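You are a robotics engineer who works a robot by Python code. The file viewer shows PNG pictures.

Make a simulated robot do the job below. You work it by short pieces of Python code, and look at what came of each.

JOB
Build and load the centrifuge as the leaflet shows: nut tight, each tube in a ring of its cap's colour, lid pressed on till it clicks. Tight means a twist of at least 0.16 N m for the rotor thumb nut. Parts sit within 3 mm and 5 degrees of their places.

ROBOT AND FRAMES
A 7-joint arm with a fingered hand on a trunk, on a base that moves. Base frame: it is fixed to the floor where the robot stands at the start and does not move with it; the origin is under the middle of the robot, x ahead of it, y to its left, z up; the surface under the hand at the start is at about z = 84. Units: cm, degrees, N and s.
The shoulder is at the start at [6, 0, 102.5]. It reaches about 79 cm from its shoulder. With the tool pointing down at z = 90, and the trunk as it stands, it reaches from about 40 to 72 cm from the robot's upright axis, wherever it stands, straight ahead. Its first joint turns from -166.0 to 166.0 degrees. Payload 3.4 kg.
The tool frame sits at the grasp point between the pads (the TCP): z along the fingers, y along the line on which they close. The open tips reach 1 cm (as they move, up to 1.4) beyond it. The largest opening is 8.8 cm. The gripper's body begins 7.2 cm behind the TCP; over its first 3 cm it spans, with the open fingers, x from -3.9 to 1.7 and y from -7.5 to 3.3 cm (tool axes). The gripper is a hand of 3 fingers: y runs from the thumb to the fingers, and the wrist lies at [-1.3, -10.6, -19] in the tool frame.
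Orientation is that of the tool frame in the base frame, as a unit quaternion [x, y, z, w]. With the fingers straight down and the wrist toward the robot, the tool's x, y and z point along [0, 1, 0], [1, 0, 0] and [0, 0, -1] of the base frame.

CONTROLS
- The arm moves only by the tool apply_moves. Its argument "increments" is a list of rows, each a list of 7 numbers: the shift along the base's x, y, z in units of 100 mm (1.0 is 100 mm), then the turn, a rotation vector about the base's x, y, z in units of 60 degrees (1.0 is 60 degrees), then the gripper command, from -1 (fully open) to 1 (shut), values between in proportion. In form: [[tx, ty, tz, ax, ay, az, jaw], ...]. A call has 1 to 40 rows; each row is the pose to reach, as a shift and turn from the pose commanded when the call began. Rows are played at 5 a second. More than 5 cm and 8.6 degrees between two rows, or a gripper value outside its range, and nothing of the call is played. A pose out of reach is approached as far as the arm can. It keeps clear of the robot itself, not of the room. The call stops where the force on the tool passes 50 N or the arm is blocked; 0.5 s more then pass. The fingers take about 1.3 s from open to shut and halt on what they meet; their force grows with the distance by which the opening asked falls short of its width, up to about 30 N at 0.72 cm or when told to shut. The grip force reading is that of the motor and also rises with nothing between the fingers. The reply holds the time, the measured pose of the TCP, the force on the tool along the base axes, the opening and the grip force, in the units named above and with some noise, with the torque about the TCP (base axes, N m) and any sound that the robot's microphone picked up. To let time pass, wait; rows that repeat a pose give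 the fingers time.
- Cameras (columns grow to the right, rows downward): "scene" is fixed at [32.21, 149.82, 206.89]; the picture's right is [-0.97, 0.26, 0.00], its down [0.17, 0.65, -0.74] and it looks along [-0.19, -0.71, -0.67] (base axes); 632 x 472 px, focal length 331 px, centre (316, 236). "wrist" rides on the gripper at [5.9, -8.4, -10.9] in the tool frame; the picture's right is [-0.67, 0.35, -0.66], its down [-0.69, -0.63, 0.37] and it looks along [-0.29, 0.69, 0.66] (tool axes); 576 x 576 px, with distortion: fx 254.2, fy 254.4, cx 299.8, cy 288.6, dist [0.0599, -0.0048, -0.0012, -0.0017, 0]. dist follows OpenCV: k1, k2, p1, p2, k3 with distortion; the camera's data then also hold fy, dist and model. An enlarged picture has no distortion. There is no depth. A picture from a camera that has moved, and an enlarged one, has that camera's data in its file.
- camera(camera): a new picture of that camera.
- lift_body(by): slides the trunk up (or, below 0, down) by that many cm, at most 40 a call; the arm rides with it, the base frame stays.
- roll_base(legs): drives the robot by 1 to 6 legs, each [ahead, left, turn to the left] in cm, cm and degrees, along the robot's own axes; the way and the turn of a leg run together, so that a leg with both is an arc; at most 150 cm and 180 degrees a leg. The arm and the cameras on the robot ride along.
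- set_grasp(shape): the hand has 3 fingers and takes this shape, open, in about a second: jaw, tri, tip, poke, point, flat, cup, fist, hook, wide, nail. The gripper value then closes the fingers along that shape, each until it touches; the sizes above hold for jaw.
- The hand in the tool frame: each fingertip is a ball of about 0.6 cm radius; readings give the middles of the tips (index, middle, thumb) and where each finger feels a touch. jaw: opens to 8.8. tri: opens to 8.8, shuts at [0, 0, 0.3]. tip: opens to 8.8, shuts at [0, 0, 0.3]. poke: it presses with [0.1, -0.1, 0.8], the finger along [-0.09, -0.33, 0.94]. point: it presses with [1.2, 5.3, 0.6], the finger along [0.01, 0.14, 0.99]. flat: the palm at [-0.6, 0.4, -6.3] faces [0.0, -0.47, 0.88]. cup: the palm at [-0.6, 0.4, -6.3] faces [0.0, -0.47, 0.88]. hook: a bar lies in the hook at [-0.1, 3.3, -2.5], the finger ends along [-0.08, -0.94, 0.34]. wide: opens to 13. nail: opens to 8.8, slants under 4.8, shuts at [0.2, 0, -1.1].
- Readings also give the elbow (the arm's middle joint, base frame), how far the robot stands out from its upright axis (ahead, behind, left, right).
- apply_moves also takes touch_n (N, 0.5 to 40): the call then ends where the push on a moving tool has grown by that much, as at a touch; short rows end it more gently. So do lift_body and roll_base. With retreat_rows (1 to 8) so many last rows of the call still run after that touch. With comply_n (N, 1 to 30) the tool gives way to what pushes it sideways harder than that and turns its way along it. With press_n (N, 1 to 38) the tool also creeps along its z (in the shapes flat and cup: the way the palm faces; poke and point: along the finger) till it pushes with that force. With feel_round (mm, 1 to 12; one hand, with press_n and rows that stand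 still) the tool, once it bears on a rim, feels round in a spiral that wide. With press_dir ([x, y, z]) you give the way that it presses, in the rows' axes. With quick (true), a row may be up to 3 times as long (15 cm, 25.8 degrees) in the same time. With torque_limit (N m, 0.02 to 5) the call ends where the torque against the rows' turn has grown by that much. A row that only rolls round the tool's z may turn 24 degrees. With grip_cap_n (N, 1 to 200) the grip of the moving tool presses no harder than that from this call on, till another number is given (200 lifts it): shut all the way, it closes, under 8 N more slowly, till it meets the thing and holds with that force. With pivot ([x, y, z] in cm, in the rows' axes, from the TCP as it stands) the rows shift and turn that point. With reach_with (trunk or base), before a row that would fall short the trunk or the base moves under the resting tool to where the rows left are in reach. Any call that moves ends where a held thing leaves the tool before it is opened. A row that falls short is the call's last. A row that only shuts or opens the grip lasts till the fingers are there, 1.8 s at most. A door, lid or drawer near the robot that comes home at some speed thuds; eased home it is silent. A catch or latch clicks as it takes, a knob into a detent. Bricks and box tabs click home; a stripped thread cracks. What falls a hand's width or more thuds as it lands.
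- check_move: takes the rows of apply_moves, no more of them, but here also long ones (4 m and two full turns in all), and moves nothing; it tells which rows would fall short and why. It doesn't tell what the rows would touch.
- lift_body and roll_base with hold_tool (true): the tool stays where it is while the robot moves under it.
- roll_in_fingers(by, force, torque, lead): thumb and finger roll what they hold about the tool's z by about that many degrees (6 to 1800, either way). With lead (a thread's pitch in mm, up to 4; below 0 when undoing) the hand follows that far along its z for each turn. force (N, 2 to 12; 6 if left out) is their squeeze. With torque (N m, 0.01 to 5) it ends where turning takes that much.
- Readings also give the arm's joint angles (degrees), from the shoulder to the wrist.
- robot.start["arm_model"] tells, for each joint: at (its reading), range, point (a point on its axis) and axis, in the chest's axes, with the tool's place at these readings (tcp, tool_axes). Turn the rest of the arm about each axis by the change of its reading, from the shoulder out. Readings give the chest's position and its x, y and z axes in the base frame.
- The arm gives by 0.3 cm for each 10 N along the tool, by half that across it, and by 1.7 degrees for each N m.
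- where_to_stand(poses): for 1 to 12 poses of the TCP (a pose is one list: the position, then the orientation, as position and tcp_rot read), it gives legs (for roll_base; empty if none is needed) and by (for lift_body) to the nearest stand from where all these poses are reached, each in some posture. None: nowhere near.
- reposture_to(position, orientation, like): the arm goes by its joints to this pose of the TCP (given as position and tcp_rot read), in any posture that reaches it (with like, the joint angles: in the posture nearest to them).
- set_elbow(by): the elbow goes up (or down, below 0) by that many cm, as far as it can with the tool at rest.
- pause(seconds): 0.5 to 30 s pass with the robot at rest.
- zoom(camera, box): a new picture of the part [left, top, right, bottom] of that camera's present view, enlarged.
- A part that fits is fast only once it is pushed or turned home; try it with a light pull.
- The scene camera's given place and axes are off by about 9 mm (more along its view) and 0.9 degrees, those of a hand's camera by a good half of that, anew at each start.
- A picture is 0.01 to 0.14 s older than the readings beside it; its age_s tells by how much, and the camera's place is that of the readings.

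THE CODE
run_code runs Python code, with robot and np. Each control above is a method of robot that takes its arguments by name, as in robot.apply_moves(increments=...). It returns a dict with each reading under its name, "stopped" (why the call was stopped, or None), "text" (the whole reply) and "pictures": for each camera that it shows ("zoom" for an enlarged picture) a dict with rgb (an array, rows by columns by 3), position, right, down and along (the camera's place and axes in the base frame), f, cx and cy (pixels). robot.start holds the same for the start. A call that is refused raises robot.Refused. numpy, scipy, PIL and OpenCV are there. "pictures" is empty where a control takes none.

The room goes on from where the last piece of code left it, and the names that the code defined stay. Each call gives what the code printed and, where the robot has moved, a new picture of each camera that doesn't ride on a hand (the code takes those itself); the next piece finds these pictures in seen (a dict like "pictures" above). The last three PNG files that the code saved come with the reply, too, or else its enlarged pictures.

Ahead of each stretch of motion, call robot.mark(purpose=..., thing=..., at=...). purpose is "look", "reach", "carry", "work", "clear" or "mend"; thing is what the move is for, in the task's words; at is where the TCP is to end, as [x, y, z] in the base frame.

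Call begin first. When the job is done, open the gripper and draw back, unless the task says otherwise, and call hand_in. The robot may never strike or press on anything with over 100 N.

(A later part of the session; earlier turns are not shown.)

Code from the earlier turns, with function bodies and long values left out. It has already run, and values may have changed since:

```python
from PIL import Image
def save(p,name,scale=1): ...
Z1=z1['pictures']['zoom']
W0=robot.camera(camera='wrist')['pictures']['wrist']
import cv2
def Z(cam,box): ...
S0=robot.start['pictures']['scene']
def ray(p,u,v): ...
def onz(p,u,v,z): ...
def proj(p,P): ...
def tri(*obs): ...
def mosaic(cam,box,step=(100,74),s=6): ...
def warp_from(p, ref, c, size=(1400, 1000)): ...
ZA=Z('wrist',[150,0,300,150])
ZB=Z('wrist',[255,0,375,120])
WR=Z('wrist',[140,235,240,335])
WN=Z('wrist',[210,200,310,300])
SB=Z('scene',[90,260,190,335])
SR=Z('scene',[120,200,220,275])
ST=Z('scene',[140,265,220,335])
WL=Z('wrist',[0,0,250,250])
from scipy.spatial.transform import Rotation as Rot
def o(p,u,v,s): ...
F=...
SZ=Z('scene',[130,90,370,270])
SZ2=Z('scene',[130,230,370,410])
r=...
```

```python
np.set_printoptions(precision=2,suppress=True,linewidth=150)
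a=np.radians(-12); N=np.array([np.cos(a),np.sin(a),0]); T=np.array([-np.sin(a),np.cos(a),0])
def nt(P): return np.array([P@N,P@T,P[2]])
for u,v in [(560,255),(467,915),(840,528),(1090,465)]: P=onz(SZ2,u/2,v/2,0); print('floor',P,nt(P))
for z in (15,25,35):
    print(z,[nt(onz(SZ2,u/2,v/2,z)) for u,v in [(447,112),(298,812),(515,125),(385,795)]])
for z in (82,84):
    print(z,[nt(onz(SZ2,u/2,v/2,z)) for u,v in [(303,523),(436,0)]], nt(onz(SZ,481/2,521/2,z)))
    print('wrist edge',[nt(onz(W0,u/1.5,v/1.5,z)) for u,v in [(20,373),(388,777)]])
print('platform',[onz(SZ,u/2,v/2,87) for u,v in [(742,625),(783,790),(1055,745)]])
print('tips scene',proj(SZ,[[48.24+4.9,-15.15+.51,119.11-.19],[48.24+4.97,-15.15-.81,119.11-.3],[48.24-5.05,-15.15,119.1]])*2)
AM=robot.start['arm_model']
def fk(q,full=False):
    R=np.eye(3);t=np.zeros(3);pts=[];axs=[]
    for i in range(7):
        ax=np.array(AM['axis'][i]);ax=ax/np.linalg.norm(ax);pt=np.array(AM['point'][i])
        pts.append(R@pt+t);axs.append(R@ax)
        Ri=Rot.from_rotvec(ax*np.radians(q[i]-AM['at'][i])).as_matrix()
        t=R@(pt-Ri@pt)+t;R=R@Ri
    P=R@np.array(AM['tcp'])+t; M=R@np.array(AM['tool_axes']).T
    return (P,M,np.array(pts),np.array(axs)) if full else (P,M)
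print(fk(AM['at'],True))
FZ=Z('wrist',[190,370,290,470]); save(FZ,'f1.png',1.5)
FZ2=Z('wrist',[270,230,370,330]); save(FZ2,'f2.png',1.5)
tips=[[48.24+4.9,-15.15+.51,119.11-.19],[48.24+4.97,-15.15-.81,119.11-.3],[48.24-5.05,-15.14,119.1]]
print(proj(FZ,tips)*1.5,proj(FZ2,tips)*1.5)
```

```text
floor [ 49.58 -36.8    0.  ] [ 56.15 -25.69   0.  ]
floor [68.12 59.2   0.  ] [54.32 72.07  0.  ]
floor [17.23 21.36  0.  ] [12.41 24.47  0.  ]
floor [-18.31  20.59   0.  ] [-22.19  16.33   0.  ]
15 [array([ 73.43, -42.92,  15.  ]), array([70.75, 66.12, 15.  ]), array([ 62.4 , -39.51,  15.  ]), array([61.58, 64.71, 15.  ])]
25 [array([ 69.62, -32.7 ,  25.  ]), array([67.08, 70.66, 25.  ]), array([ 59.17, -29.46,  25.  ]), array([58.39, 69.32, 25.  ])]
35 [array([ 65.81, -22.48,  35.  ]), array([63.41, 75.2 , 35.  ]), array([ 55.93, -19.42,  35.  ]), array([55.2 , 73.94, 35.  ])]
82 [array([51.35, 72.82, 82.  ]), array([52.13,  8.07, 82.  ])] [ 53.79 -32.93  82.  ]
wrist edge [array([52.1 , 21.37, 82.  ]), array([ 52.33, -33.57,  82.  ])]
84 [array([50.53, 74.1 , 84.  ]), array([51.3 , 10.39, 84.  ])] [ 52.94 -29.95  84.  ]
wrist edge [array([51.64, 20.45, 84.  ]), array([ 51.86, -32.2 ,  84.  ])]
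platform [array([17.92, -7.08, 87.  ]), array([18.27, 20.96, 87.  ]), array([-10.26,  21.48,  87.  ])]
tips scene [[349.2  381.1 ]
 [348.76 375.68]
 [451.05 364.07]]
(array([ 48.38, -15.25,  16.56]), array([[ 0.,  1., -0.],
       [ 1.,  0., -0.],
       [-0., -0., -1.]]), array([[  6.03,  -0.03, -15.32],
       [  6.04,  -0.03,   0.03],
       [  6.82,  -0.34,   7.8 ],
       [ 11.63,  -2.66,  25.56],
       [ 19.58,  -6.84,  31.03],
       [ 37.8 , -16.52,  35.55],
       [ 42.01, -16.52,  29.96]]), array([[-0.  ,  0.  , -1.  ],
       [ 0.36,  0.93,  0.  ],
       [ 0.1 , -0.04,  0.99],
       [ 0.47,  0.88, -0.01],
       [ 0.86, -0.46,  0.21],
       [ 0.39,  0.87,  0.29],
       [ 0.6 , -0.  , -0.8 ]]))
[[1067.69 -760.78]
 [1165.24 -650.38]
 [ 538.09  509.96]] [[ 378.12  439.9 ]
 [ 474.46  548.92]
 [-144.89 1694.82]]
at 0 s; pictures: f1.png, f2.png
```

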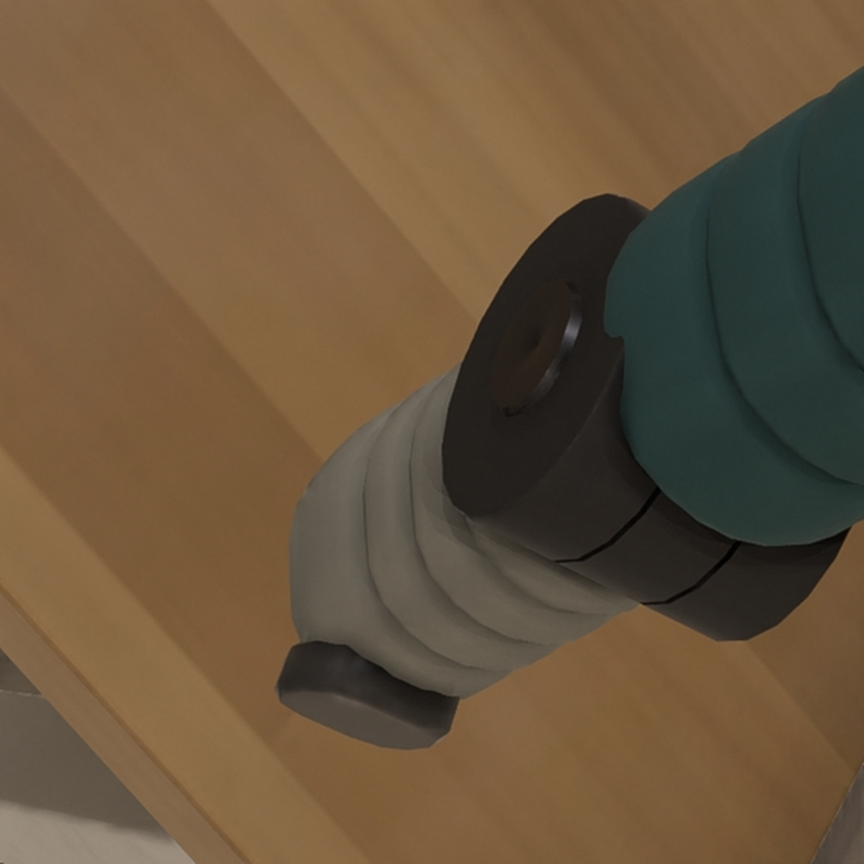

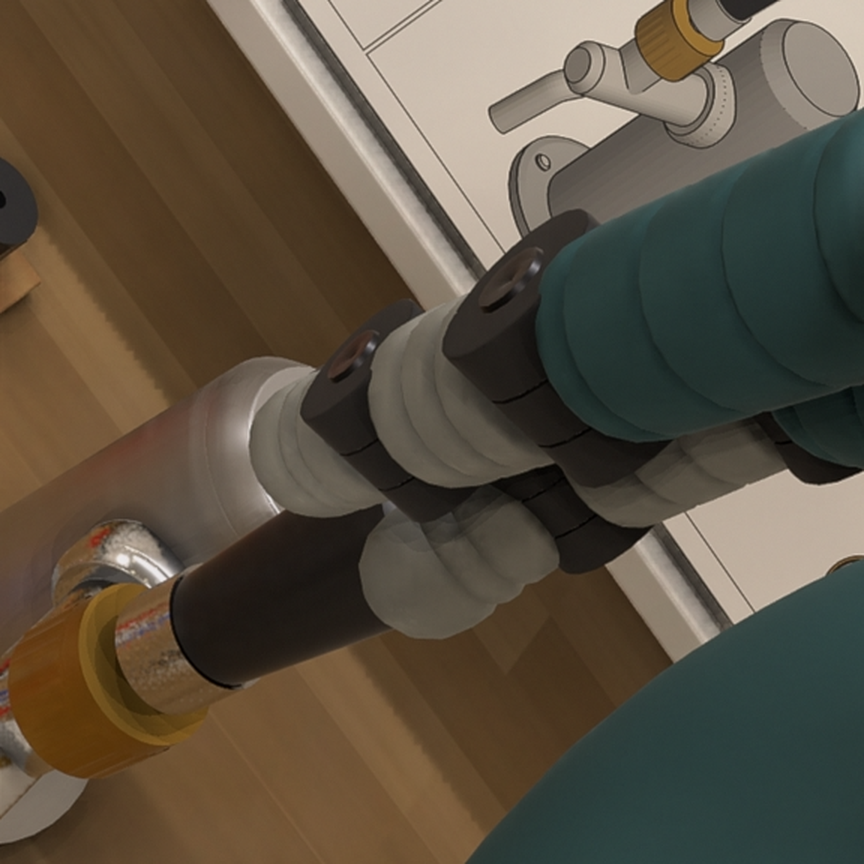

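```python
X,e=tri(o(ZA,521,760,1.5),o(Z1,432,174,1)); print('leaflet BR',X,nt(X),e)
X,e=tri(o(ZB,765,189,1.5),o(Z1,222,20,1)); print('leaflet TR',X,nt(X),e)
X,e=tri(o(W0,412,281,1.5),o(SR,95,287,2)); print('beer leaflet BL',X,nt(X),e)
print('tap base',nt(onz(SR,636/2,184/2,83)), nt(onz(W0,398/1.5,462/1.5,83)))
X,e=tri(o(W0,465,423,1.5),o(SZ,177,548,2)); print('tap top',X,nt(X),e)
def Rdown(psi):
    p=np.radians(psi); y=np.array([np.cos(p),np.sin(p),0]); z=np.array([0,0,-1.]); return np.stack([np.cross(y,z),y,z],1)
from scipy.optimize import least_squares
RNG=np.array(AM['range'])
def ik(P,M,q0):
    def f(q):
        p,m=fk(q); return np.r_[p-P,Rot.from_matrix(m@M.T).as_rotvec()*30,0.002*(q-q0)]
    s=least_squares(f,np.clip(q0,RNG[:,0]+.1,RNG[:,1]-.1),bounds=(RNG[:,0],RNG[:,1])); return s.x,np.linalg.norm(s.fun[:6])
tg={'rotor':([68.1,5.2,85],-2.6),'washer':([89.1,6.8,85],-18),'nut':([89.1,2.4,86],-18),'cent':([78.3,58.4,93],45),'b0':([54.8,55,90],45),'b3':([54.8,69,90],45),'lid':([64.7,29.1,90],10)}
for n0,t0 in [(24,24),(24,28),(26,28)]:
    print(n0,t0)
    for k,(P,psi) in tg.items():
        Pc=np.array(P)-[n0,t0,102.5]
        b=np.degrees(np.arctan2(Pc[1],Pc[0]-6))
        q,e=ik(Pc,Rdown(psi),np.array([-b,20,0,70,0,60,-20.])); print('  ',k,round(e,2),q.round(0),round(np.hypot(Pc[0]-6,Pc[1]),1))
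def pose(Pn,psi):
    P=Pn[0]*N+Pn[1]*T+[0,0,Pn[2]]
    return list(P)+list(Rot.from_matrix(Rdown(psi-12)).as_quat())
print(robot.where_to_stand(poses=[[float(x) for x in pose(*v)] for v in tg.values()])['text'])
```

```text
leaflet BR [96.53  6.17 94.93] [93.14 26.11 94.93] [0.61, 0.61]
leaflet TR [110.89   2.95 121.7 ] [107.85  25.94 121.7 ] [0.9, 0.9]
beer leaflet BL [94.42 -5.94 94.54] [93.59 13.82 94.54] [0.55, 0.55]
tap base [79.51 -6.18 83.  ] [79.53 -7.75 83.  ]
tap top [ 76.91 -24.07  97.32] [80.23 -7.55 97.32] [0.64, 0.64]
24 24
   rotor 0.0 [ 81.  28.  50. 123.   5.   8. -42.] 42.5
   washer 0.0 [14. 50. -5. 69.  7. 23. -4.] 61.6
   nut 0.0 [21. 53. -1. 63.  7. 27. -9.] 62.9
   cent 0.0 [-29.  39.   4.  73.  10.  32. -20.] 59.3
   b0 0.01 [-59.   3.  -8. 132. -22.   9.  27.] 39.7
   b3 0.0 [-86.  27. -27. 102.  -1.  18.  22.] 51.4
   lid 0.0 [-13.  -7.  -8. 142.  17.   8. -21.] 35.1
24 28
   rotor 0.0 [ 82.  31.  47. 116.   8.  13. -50.] 44.4
   washer 0.0 [21. 54. -1. 63.  7. 26. -8.] 62.8
   nut 0.0 [ 27.  58.   1.  54.   7.  32. -13.] 64.4
   cent 0.0 [-22.  35.   8.  81.  12.  30. -26.] 57.1
   b0 0.0 [-42.  -4.   4. 139.  -2.   8.   2.] 36.7
   b3 0.0 [-86.  20. -28. 112.  -4.  15.  21.] 47.9
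   lid 0.01 [-15.  -7. -19. 142.  38.  11. -50.] 34.7
26 28
   rotor 0.0 [ 90.  31.  52. 120.   6.  12. -51.] 42.7
   washer 0.0 [ 22.  49.  -1.  72.   8.  22. -10.] 60.9
   nut 0.0 [ 28.  53.   3.  63.   8.  28. -15.] 62.6
   cent 0.0 [-24.  31.   7.  87.  13.  28. -26.] 55.4
   b0 0.0 [-35.  -7.  14. 142.  -7.   8.  11.] 35.3
   b3 0.0 [-93.  19. -33. 114.  -7.  15.  26.] 46.9
   lid 0.0 [-21. -12. -25. 147.  24.   9. -38.] 32.7
legs: [[45.0, 15.0, 0.0]]
by: -20.0
at 0 s; pictures: scene
```

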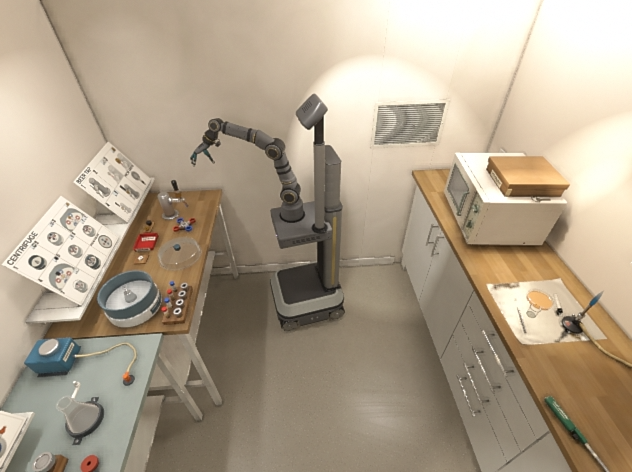

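```python
LOG=[]
def show(r):
    global last
    last=r; LOG.append({k:v for k,v in r.items() if k!='pictures'})
    print({k:r[k] for k in ('stopped','time_s','position','tcp_rot','ft_force','torque','grip_width','gripper_force','fingertips','joint angles') if k in r})
    ex={k:v for k,v in r.items() if k not in ('stopped','time_s','position','tcp_rot','ft_force','torque','grip_width','gripper_force','fingertips','joint angles','pictures','text','shape','elbow','trunk travel left (down, up)','robot x, y, heading','stands out','chest position','chest axes')}
    if ex: print(ex)
robot.mark(purpose='reach',thing='rotor',at=[67.7,-9.1,85])
r=robot.roll_base(legs=[[26.8,23.2,-12]]); show(r); print(r['text'])
W1=robot.camera(camera='wrist')['pictures']['wrist']; save(W1,'w1.png',1.5)
print(W1['position'],W1['along'])
```

```text
{'stopped': None, 'time_s': 2.5, 'position': [73.38, -4.6, 118.99], 'tcp_rot': [0.777, 0.629, 0.0, 0.001], 'ft_force': [0.0, 0.0, -0.9], 'torque': [-0.02, 0.0, 0.01], 'grip_width': 8.77, 'gripper_force': 0.0, 'fingertips': [[0.51, 4.9, 0.19], [-0.81, 4.97, 0.3], [0.01, -5.05, 0.01]], 'joint angles': [21.4, 6.0, -6.8, 71.6, 18.2, 69.6, -29.3]}
time_s: 2.5
position: [73.38, -4.6, 118.99]
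tcp_rot: [0.777, 0.629, 0.0, 0.001]
ft_force: [0.0, 0.0, -0.9]
torque: [-0.02, 0.0, 0.01]
grip_width: 8.77
gripper_force: 0.0
shape: jaw
fingertips: [[0.51, 4.9, 0.19], [-0.81, 4.97, 0.3], [0.01, -5.05, 0.01]]
joint angles: [21.4, 6.0, -6.8, 71.6, 18.2, 69.6, -29.3]
elbow: [39.91, 15.5, 127.99]
trunk travel left (down, up): [-49.8, 9.2]
robot x, y, heading: [29.1, 20.25, -12.1]
stands out: [54.7, 25.3, 25.2, 27.9]
chest position: [29.16, 20.3, 102.49]
chest axes: [[0.9778, -0.2097, 0.0003], [0.2097, 0.9778, -0.0004], [-0.0002, 0.0005, 1.0]]
[ 66.28   2.8  129.99] [ 0.62 -0.43 -0.66]
at 3 s; pictures: scene, w1.png
```

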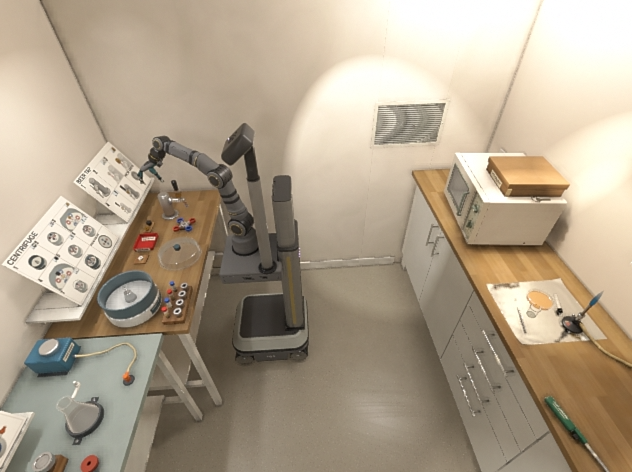

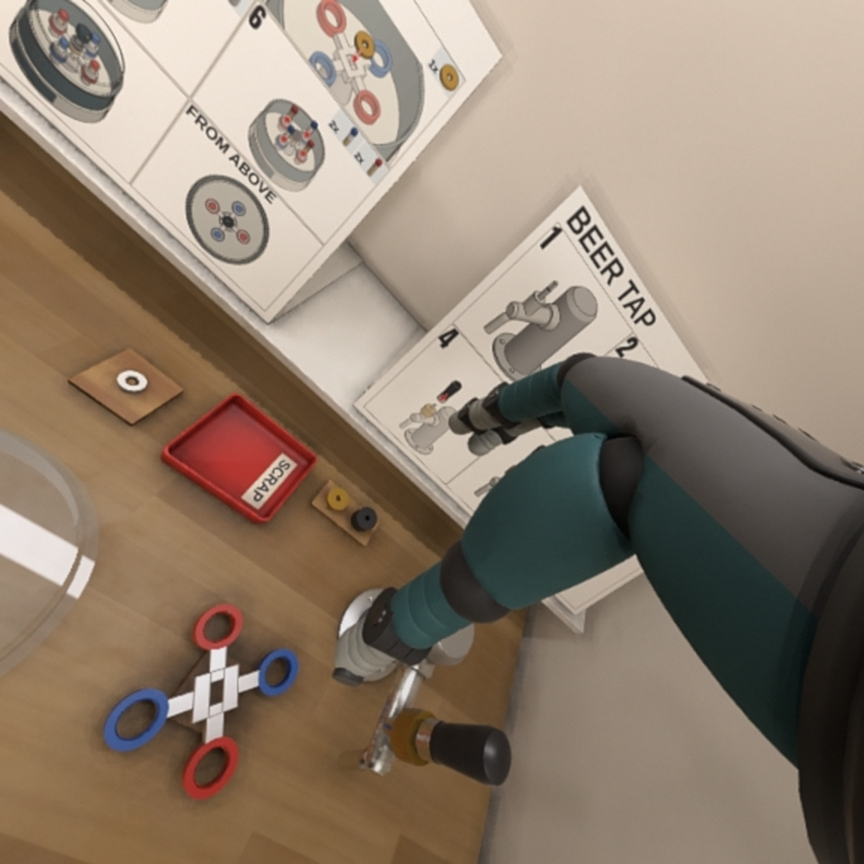

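```python
WR1=Z('wrist',[60,395,205,540]); save(WR1,'wr1.png',1.5)
WN1=Z('wrist',[180,290,280,390]); save(WN1,'wn1.png',1.5)
WS1=Z('wrist',[140,170,290,320]); save(WS1,'ws1.png',1.5)
```

```text
at 3 s; pictures: wr1.png, wn1.png, ws1.png
```

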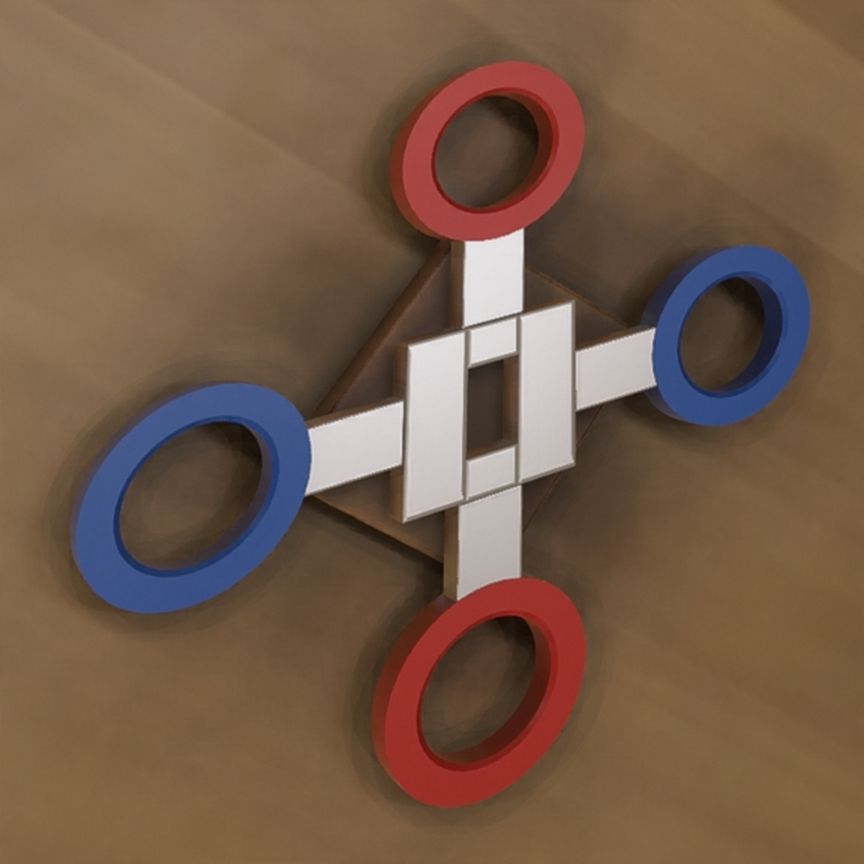

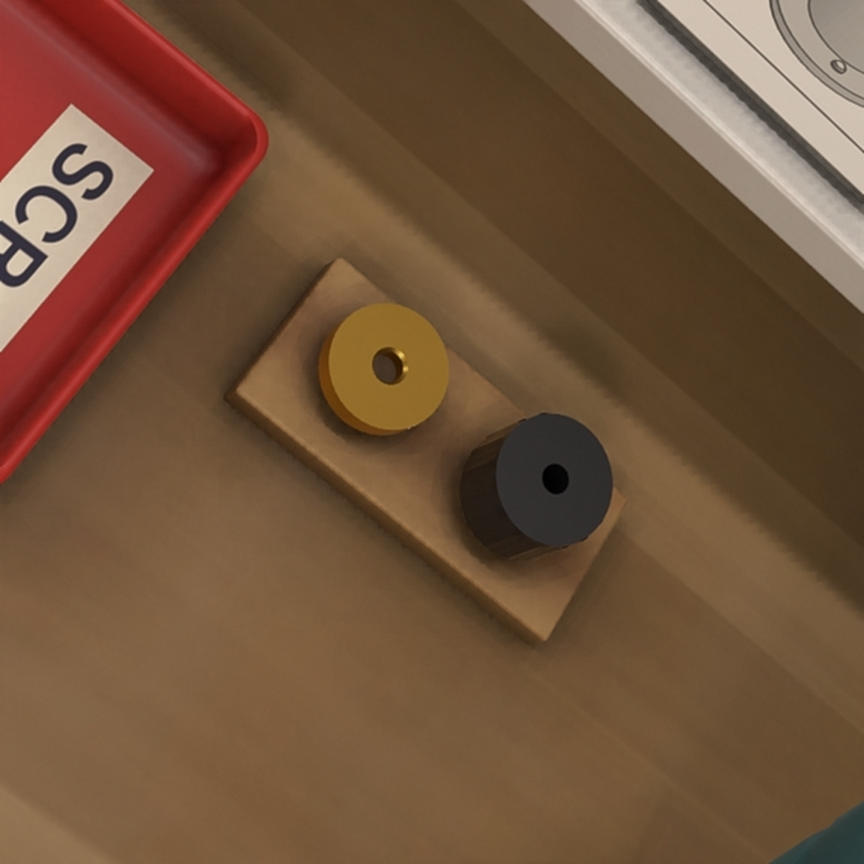

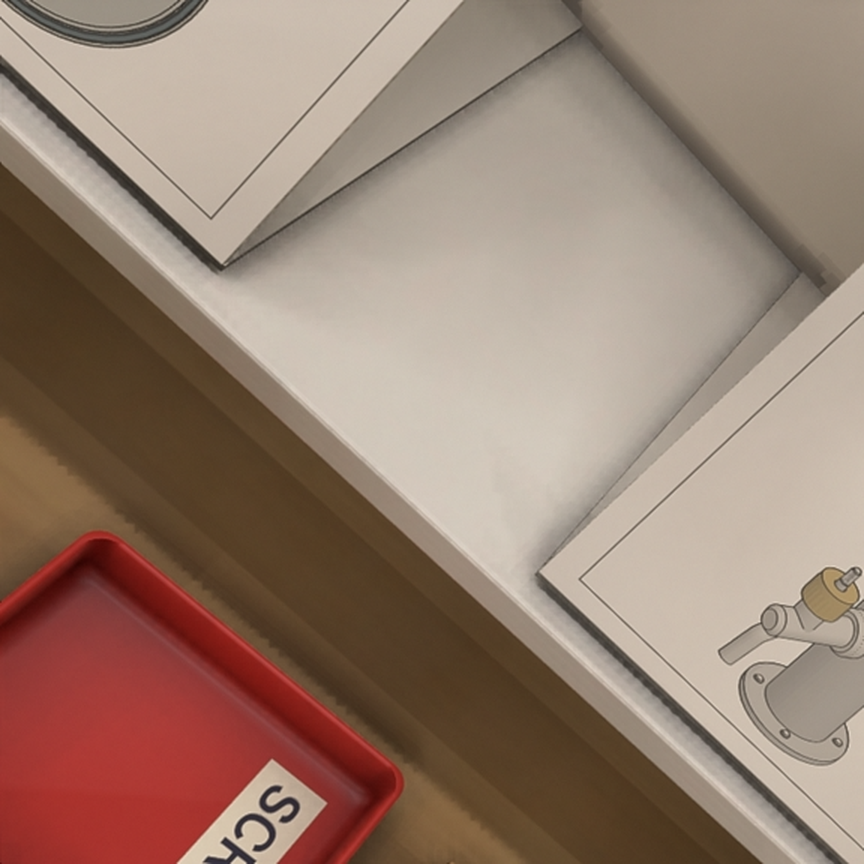

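```python
def o(p,u,v,s=1.5): return (p,(u+.5)/s,(v+.5)/s)
G={
'hubA':[o(WR,401,331),o(WR1,408,343)],
'hubB':[o(WR,547,378),o(WR1,574,301)],
'hubC':[o(WR,524,507),o(WR1,575,464)],
'hubD':[o(WR,372,463),o(WR1,405,522)],
'slotA':[o(WR,447,378),o(WR1,468,365)],
'slotB':[o(WR,492,391),o(WR1,518,352)],
'slotC':[o(WR,478,461),o(WR1,516,447)],
'slotD':[o(WR,433,448),o(WR1,467,461)],
'washer':[o(WN,402,348),o(WN1,389,366)],
'nut':[o(WN,512,454),o(WN1,555,479)],
'blk1':[o(WN,286,337),o(WN1,236,394)],
'blk2':[o(WN,480,595),o(WN1,545,640)],
'blk1b':[o(WN,277,350),o(WN1,225,399)],
'scrapL':[o(WN,205,119),o(WN1,72,104)],
'scrapL2':[o(WN,253,182),o(WN1,154,170)],
'leafBR':[o(ZA,521,724),o(WS1,211,218)],
'leafBR2':[o(ZA,522,762),o(WS1,224,263)],
'beerBL':[o(W0,412,281),o(WS1,539,572)],
'leafTR':[o(ZB,765,189),o(W1,501,57)],
'beerTL':[o(W0,590,123),o(W1,581,186)],
'white':[o(WL,597,526),o(W1,131,381)],
'wblk':[o(WL,516,498),o(W1,69,381)],
}
for k,v in G.items():
    X,e=tri(*v); print(k,X,nt(X),e)
```

```text
hubA [67.19 -6.97 86.49] [67.17  7.16 86.49] [0.02, 0.02]
hubB [68.69 -9.75 86.57] [69.22  4.75 86.57] [0.02, 0.02]
hubC [ 65.96 -11.3   86.49] [66.86  2.66 86.49] [0.03, 0.03]
hubD [64.39 -8.53 86.55] [64.75  5.05 86.55] [0.05, 0.05]
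slotA [67.1  -8.3  86.44] [67.36  5.83 86.44] [0.03, 0.03]
slotB [67.55 -9.13 86.51] [67.97  5.11 86.51] [0.02, 0.02]
slotC [65.99 -9.95 86.6 ] [66.62  3.99 86.6 ] [0.02, 0.02]
slotD [65.56 -9.14 86.55] [66.03  4.69 86.55] [0.04, 0.04]
washer [ 87.06 -11.94  86.13] [87.64  6.42 86.13] [0.02, 0.02]
nut [ 86.09 -16.05  87.22] [87.55  2.2  87.22] [0.02, 0.02]
blk1 [85.49 -9.56 84.74] [85.6   8.43 84.74] [0.04, 0.04]
blk2 [ 83.79 -18.29  84.68] [85.77 -0.46 84.68] [0.04, 0.04]
blk1b [85.61 -9.62 83.98] [85.74  8.39 83.98] [0.02, 0.02]
scrapL [89.57 -3.76 84.5 ] [88.39 14.95 84.5 ] [0.02, 0.02]
scrapL2 [89.15 -5.89 84.54] [88.42 12.77 84.54] [0.03, 0.03]
leafBR [95.26  6.15 97.38] [91.9  25.82 97.38] [0.03, 0.03]
leafBR2 [95.02  5.34 96.52] [91.83 24.98 96.52] [0.03, 0.03]
beerBL [93.34 -6.14 95.66] [92.58 13.4  95.66] [0.27, 0.27]
leafTR [109.4    2.28 122.64] [106.54  24.97 122.64] [0.04, 0.04]
beerTL [106.67  -8.72 122.69] [106.16  13.64 122.69] [0.03, 0.03]
white [87.88 11.6  85.83] [83.55 29.61 85.83] [0.02, 0.02]
wblk [85.4  14.92 85.1 ] [80.44 32.35 85.1 ] [0.13, 0.13]
at 3 s; pictures: none, as the robot has not moved
```

```python
from scipy.spatial.transform import Slerp
def camR(p):
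    M=np.stack([p['right'],p['down'],p['along']],1); U,_,Vt=np.linalg.svd(M); return U@Vt
R0=np.array(robot.start['chest axes']).T@np.array(AM['tool_axes']).T; U,_,Vt=np.linalg.svd(R0); R0=U@Vt
RCT=R0.T@camR(W0); CT=np.array([5.87,-8.39,-10.9])
def toolpose(p):
    R=camR(p)@RCT.T; return np.array(p['position'])-R@CT,R
def yaw(R): return np.degrees(np.arctan2(R[1,1],R[0,1]))
def wcam():
    return robot.camera(camera='wrist')['pictures']['wrist']
P,R=toolpose(W1); print(P,yaw(R),R[:,2])
cmdP,cmdR,cmdJ=P.copy(),R.copy(),-1.0
def jaw(w): return float(np.clip(1-2*w/8.8,-1,1))
def plan(way,v=3.5,w=7.5,hold=0,ease=True,smooth=0):
    # way: list of (P,R or yaw or None,jaw or None); returns absolute rows
    Ps=[cmdP];Rs=[cmdR];Js=[cmdJ]
    for P,R,J in way:
        Ps.append(np.array(P,float) if P is not None else Ps[-1])
        Rs.append(Rs[-1] if R is None else (Rdown(R) if np.isscalar(R) else R)); Js.append(Js[-1] if J is None else J)
    L=[0]
    for i in range(1,len(Ps)):
        L.append(L[-1]+max(np.linalg.norm(Ps[i]-Ps[i-1])/v,np.degrees(Rot.from_matrix(Rs[i]@Rs[i-1].T).magnitude())/w,1e-3))
    L=np.array(L); tot=L[-1]
    if ease and tot>1.5:
        n=int(np.ceil(tot+1.5)); sp=np.ones(n); sp[0]=.5; sp[-1]=.35; sp[-2]=min(sp[-2],.7)
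    else:
        n=max(1,int(np.ceil(tot-1e-6))); sp=np.ones(n)
    s=np.cumsum(sp)/sp.sum()*tot; s=np.minimum(s,tot)
    sl=Slerp(L,Rot.from_matrix(np.array(Rs))); Ps=np.array(Ps)
    pp=np.stack([np.interp(s,L,Ps[:,k]) for k in range(3)],1)
    for _ in range(smooth):
        q=np.vstack([cmdP,pp]); q[1:-1]=.25*q[:-2]+.5*q[1:-1]+.25*q[2:]; pp=q[1:]
    out=[(pp[i],sl(s[i]).as_matrix(),float(np.interp(s[i],L,Js))) for i in range(n)]
    return out+[out[-1]]*hold
def torows(ab):
    return [[float(x) for x in np.r_[(P-cmdP)/10,np.degrees(Rot.from_matrix(R@cmdR.T).as_rotvec())/60,J]] for P,R,J in ab]
def play(ab,**kw):
    global cmdP,cmdR,cmdJ
    r=robot.apply_moves(increments=torows(ab),**kw)
    cmdP,cmdR,cmdJ=ab[-1][0].copy(),ab[-1][1].copy(),ab[-1][2]
    show(r)
    global WC
    WC=wcam(); P,R=toolpose(WC); LOG[-1]['cam']={k:v for k,v in WC.items() if k!='rgb'}
    print('cam-tool',P,'yaw %.2f'%yaw(R),'tilt',np.degrees(R[:2,2]),'cmd',cmdP,'%.2f'%yaw(cmdR))
    if r['stopped'] or 'press_n' in kw: print(r['text'].split('time_s')[0][:600]); cmdP=P.copy()
    return r
def go(way,v=3.5,w=7.5,hold=0,ease=True,smooth=0,**kw): return play(plan(way,v,w,hold,ease,smooth),**kw)
def check(way,**k): print(robot.check_move(increments=torows(plan(way,**k)))['text'])
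check([([66.55,-9.13,94],-15.6,jaw(6.4))])
robot.mark(purpose='reach',thing='rotor',at=[66.55,-9.13,86.4])
r=go([([66.55,-9.13,94],-15.6,jaw(6.4))])
W2=WC; save(W2,'w2.png',1.5); print(r['text'])
```

```text
[ 73.26  -4.72 119.11] -12.082060836519673 [ 0. -0. -1.]
every row is in reach
fingertips at the last pose, as now bent (base frame): [[71.4, -10.0, 93.8], [71.1, -11.4, 93.7], [61.8, -7.9, 93.9]]
{'stopped': None, 'time_s': 5.8, 'position': [66.56, -9.09, 94.11], 'tcp_rot': [0.796, 0.605, 0.0, -0.002], 'ft_force': [-0.2, 0.2, -0.7], 'torque': [-0.03, 0.01, 0.01], 'grip_width': 6.65, 'gripper_force': 0.0, 'fingertips': [[0.52, 3.89, 0.35], [-0.89, 3.71, 0.42], [0.06, -3.81, 0.28]], 'joint angles': [28.5, 6.7, -11.6, 118.1, 45.1, 32.2, -70.2]}
{"joints allow a turn about the tool's z of": [10.0, -150.0]}
cam-tool [66.57 -9.11 94.2 ] yaw -15.45 tilt [-0.12  0.05] cmd [66.55 -9.13 94.  ] -15.60
time_s: 5.8
position: [66.56, -9.09, 94.11]
tcp_rot: [0.796, 0.605, 0.0, -0.002]
ft_force: [-0.2, 0.2, -0.7]
torque: [-0.03, 0.01, 0.01]
grip_width: 6.65
gripper_force: 0.0
shape: jaw
fingertips: [[0.52, 3.89, 0.35], [-0.89, 3.71, 0.42], [0.06, -3.81, 0.28]]
joint angles: [28.5, 6.7, -11.6, 118.1, 45.1, 32.2, -70.2]
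elbow: [39.59, 13.93, 127.81]
joints allow a turn about the tool's z of: [10.0, -150.0]
trunk travel left (down, up): [-49.8, 9.2]
robot x, y, heading: [29.08, 20.24, -12.1]
stands out: [48.7, 25.3, 25.2, 28.0]
chest position: [29.14, 20.28, 102.49]
chest axes: [[0.9778, -0.2095, 0.0004], [0.2095, 0.9778, -0.0002], [-0.0004, 0.0003, 1.0]]
at 6 s; pictures: scene, w2.png
```

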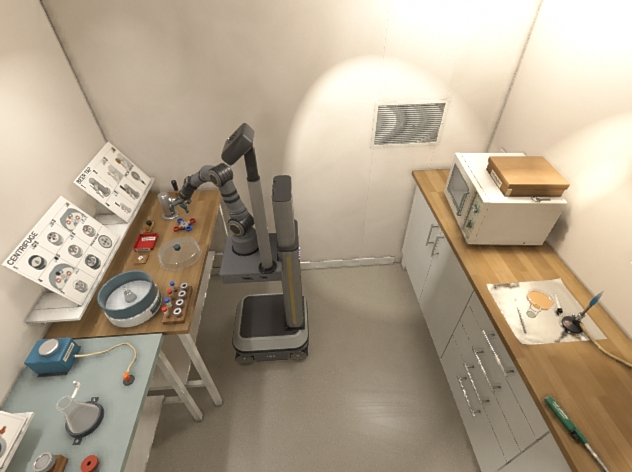

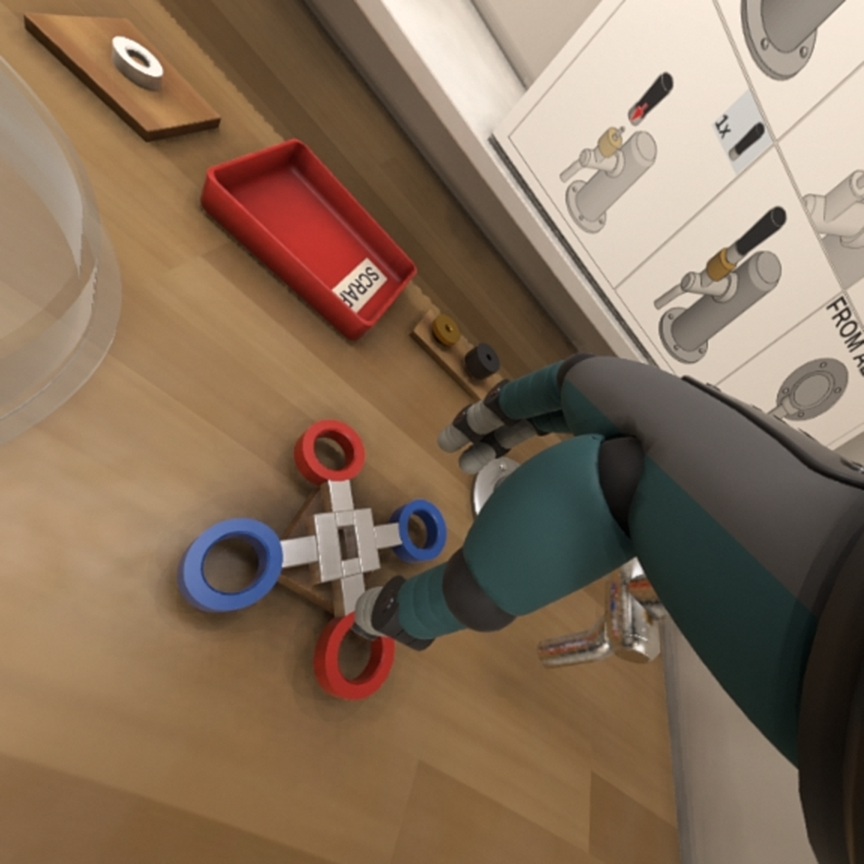

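```python
WR2=Z('wrist',[175,310,285,420]); save(WR2,'wr2.png',1.5)
WN2=Z('wrist',[255,190,355,290]); save(WN2,'wn2.png',1.5)
F2=Z('wrist',[215,250,385,450])
def mk(p,pts,name,s=1.5,col=(0,255,0),rad=None):
    im=np.array(Image.fromarray(p['rgb']).resize((int(p['rgb'].shape[1]*s),int(p['rgb'].shape[0]*s)),Image.LANCZOS))
    for P in pts:
        uv=proj(p,P)[0]*s-.5
        cv2.drawMarker(im,(int(round(uv[0])),int(round(uv[1]))),col,cv2.MARKER_CROSS,9,1)
        if rad:
            d=np.array(P)-p['position']; e1=np.cross(d,[0,0,1]);e1/=np.linalg.norm(e1);e2=np.cross(d,e1);e2/=np.linalg.norm(e2)
            c=[P+rad*(np.cos(t)*e1+np.sin(t)*e2) for t in np.linspace(0,6.283,40)]
            cv2.polylines(im,[np.round((proj(p,c)*s-.5)*16).astype(np.int32)],True,col,1,cv2.LINE_AA,4)
    Image.fromarray(im).save(name)
P,R=toolpose(W2); mk(F2,[P+R@np.array(t) for t in last['fingertips']],'f2.png',2,rad=.6)
```

```text
at 6 s; pictures: wr2.png, wn2.png, f2.png
```

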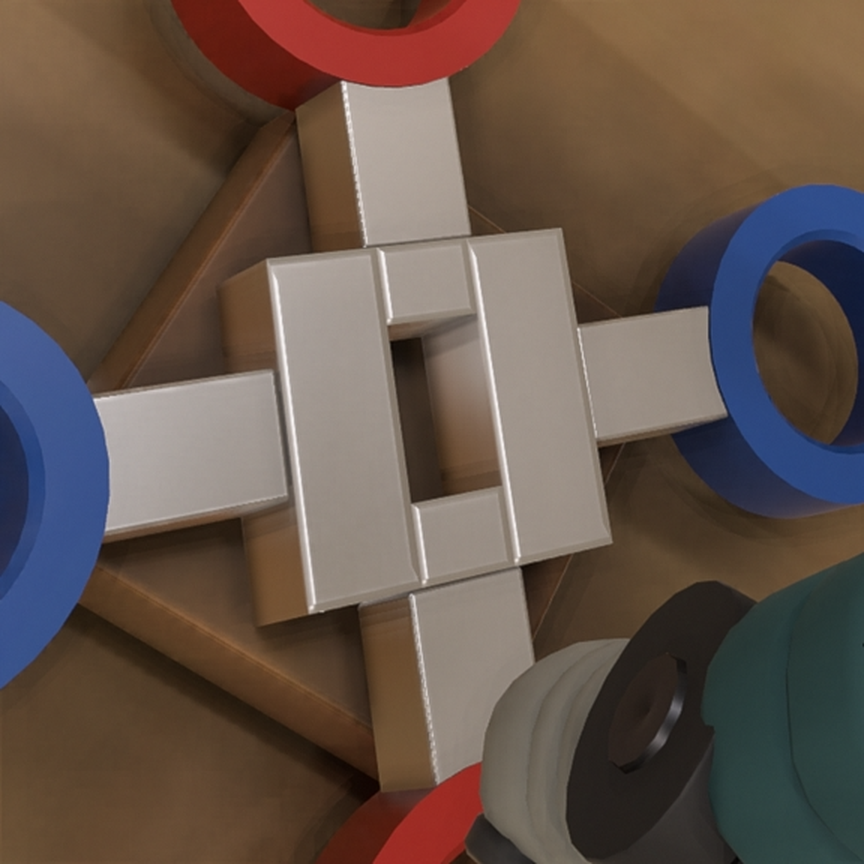

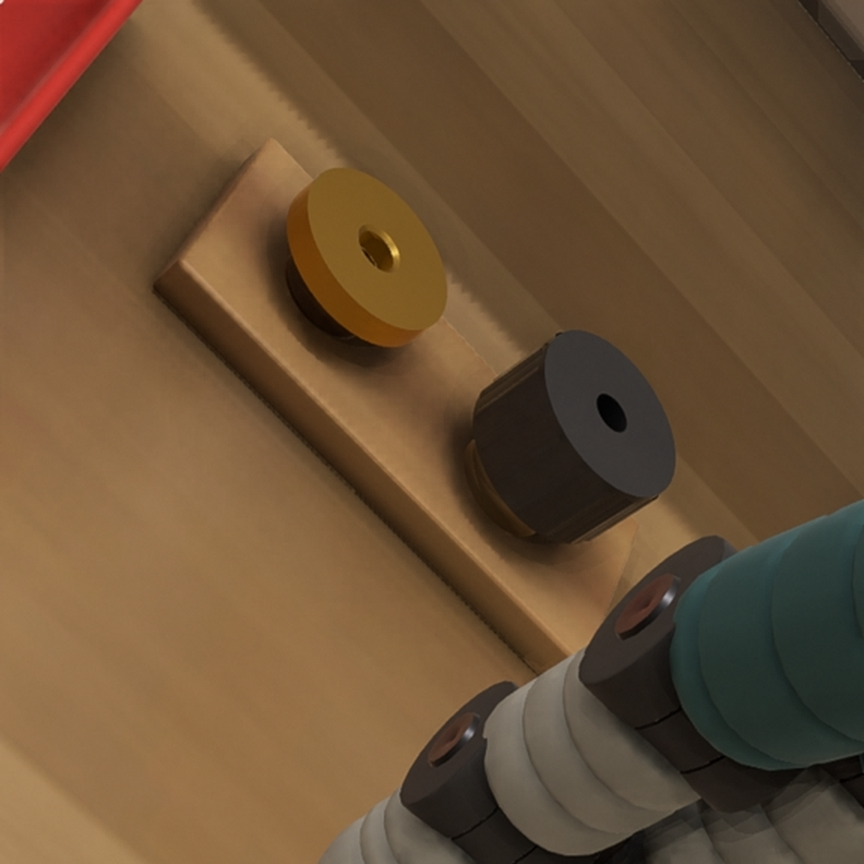

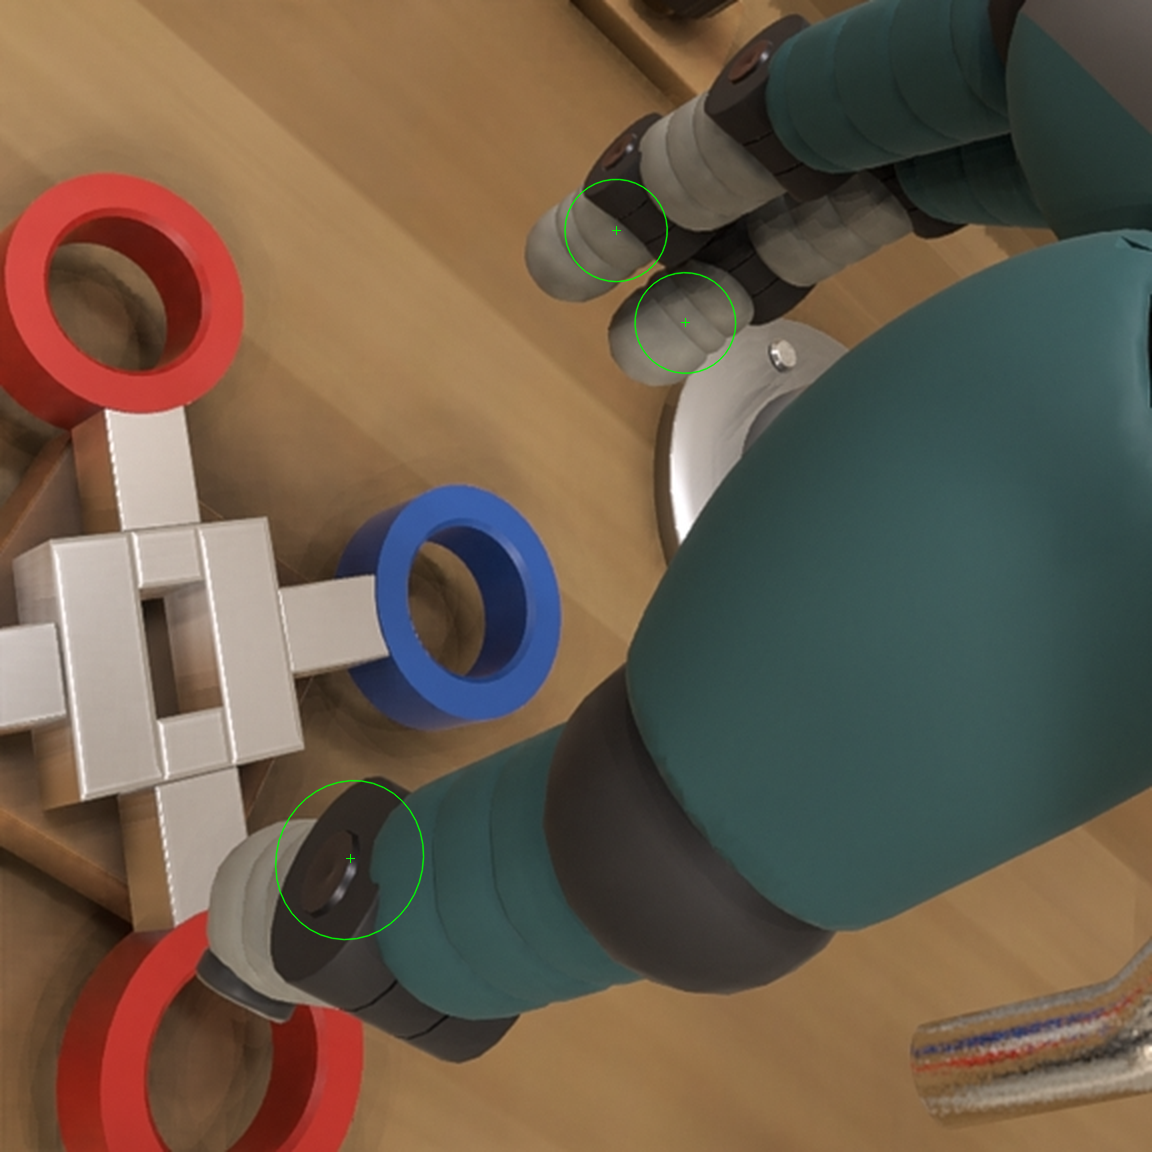

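```python
G['hubA'].append(o(WR2,268,259));G['hubB'].append(o(WR2,564,228));G['hubC'].append(o(WR2,612,544));G['hubD'].append(o(WR2,308,613))
G['slotA'].append(o(WR2,388,326));G['slotB'].append(o(WR2,478,316));G['slotC'].append(o(WR2,503,486));G['slotD'].append(o(WR2,412,502))
G['washer'].append(o(WN2,379,248));G['nut'].append(o(WN2,612,412));G['blk1'].append(o(WN2,179,260));G['blk1b'].append(o(WN2,155,287))
G['white'].append(o(W2,138,58));G['scrapL'].append(o(W2,367,258));G['scrapL2'].append(o(W2,387,279))
G.pop('beerBL');G.pop('wblk')
tips0=robot.start['fingertips'];tips2=last['fingertips']
TIPOBS=[(o(FZ2,318,449),tips0[0]),(o(FZ2,430,567),tips0[1]),(o(FZ,412,572),tips0[2]),
        (o(F2,575,251,2),tips2[0]),(o(F2,660,335,2),tips2[1]),(o(F2,283,903,2),tips2[2])]
CAL=np.zeros(6)
def fix(p,c=None):
    c=CAL if c is None else c
    if p.get('fixed') or np.allclose(p['position'],S0['position']): return p
    P,R=toolpose(p); Rc=R@Rot.from_rotvec(np.radians(c[3:6])).as_matrix()@RCT
    q=dict(p); q['position']=P+R@(CT+c[:3]); q['right'],q['down'],q['along']=Rc.T; q['fixed']=True; q['tP']=P;q['tR']=R
    return q
def tri2(*obs,c=None): return tri(*[(fix(p,c),u,v) for p,u,v in obs])
def calres(c,wt=1):
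    res=[]
    for k,v in G.items():
        ob=[(fix(p,c),u,w) for p,u,w in v]; X,_=tri(*ob)
        for p,u,w in ob:
            oo,d=ray(p,u,w); res+=list(np.cross(d,X-oo)/0.04)
    for (p,u,v),t in TIPOBS:
        q=fix(p,c); oo,d=ray(q,u,v); res+=list(np.cross(d,q['tP']+q['tR']@np.array(t)-oo)/0.12*wt)
    res+=list(c[:3]/0.4)+list(c[3:]/0.4)
    return np.array(res)
for wt in (0,1):
    s=least_squares(calres,np.zeros(6),args=(wt,),diff_step=None,x_scale=1); print(wt,s.x,s.cost,np.sqrt(np.diag(np.linalg.inv(s.jac.T@s.jac))))
CAL=s.x
for k,v in G.items():
    X,e=tri2(*v); print(k,X,nt(X),e)
print(calres(CAL)[-24:-6].reshape(6,3)*.12)
q=fix(F2); mk(q,[q['tP']+q['tR']@np.array(t) for t in tips2],'f2.png',2,rad=.6)
q=fix(FZ); mk(q,[q['tP']+q['tR']@np.array(t) for t in tips0],'f1.png',1.5,rad=.6)
```

```text
0 [-0.18  0.44 -0.02  0.06 -0.23  0.22] 12.094245687500724 [0.25 0.29 0.4  0.07 0.07 0.13]
1 [-0.18  0.6  -0.07  0.08 -0.26  0.27] 13.926714665644234 [0.07 0.11 0.12 0.04 0.04 0.04]
hubA [67.59 -7.46 86.7 ] [67.67  6.76 86.7 ] [0.01, 0.01, 0.02]
hubB [ 69.09 -10.24  86.81] [69.7   4.35 86.81] [0.01, 0.01, 0.01]
hubC [ 66.33 -11.77  86.76] [67.33  2.27 86.76] [0.01, 0.02, 0.03]
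hubD [64.79 -8.99 86.76] [65.25  4.67 86.76] [0.02, 0.04, 0.03]
slotA [67.49 -8.8  86.68] [67.84  5.43 86.68] [0.01, 0.03, 0.04]
slotB [67.92 -9.63 86.76] [68.44  4.71 86.76] [0.02, 0.03, 0.05]
slotC [ 66.4  -10.42  86.83] [67.11  3.61 86.83] [0.01, 0.01, 0.01]
slotD [65.98 -9.61 86.76] [66.53  4.32 86.76] [0.0, 0.02, 0.01]
washer [ 87.4  -12.52  86.31] [88.09  5.93 86.31] [0.01, 0.01, 0.01]
nut [ 86.41 -16.59  87.43] [87.98  1.73 87.43] [0.01, 0.0, 0.02]
blk1 [ 85.83 -10.1   84.97] [86.06  7.96 84.97] [0.05, 0.03, 0.07]
blk2 [ 84.11 -18.83  84.89] [86.19 -0.93 84.89] [0.02, 0.02]
blk1b [ 85.95 -10.18  84.2 ] [86.19  7.91 84.2 ] [0.04, 0.01, 0.05]
scrapL [89.96 -4.38 84.61] [88.91 14.42 84.61] [0.0, 0.01, 0.01]
scrapL2 [89.55 -6.52 84.62] [88.95 12.24 84.62] [0.03, 0.01, 0.03]
leafBR [95.79  5.56 97.34] [92.54 25.35 97.34] [0.0, 0.0]
leafBR2 [95.53  4.74 96.49] [92.46 24.49 96.49] [0.0, 0.0]
leafTR [110.14   1.74 122.57] [107.37  24.6  122.57] [0.02, 0.02]
beerTL [107.21  -9.26 122.69] [106.79  13.23 122.69] [0.05, 0.05]
white [88.38 10.97 85.83] [84.17 29.1  85.83] [0.03, 0.02, 0.01]
[[-0.02 -0.02 -0.01]
 [ 0.06  0.01  0.07]
 [-0.09 -0.05  0.  ]
 [-0.02 -0.06  0.02]
 [ 0.09  0.1  -0.01]
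 [-0.05  0.01 -0.02]]
at 6 s; pictures: f2.png, f1.png
```

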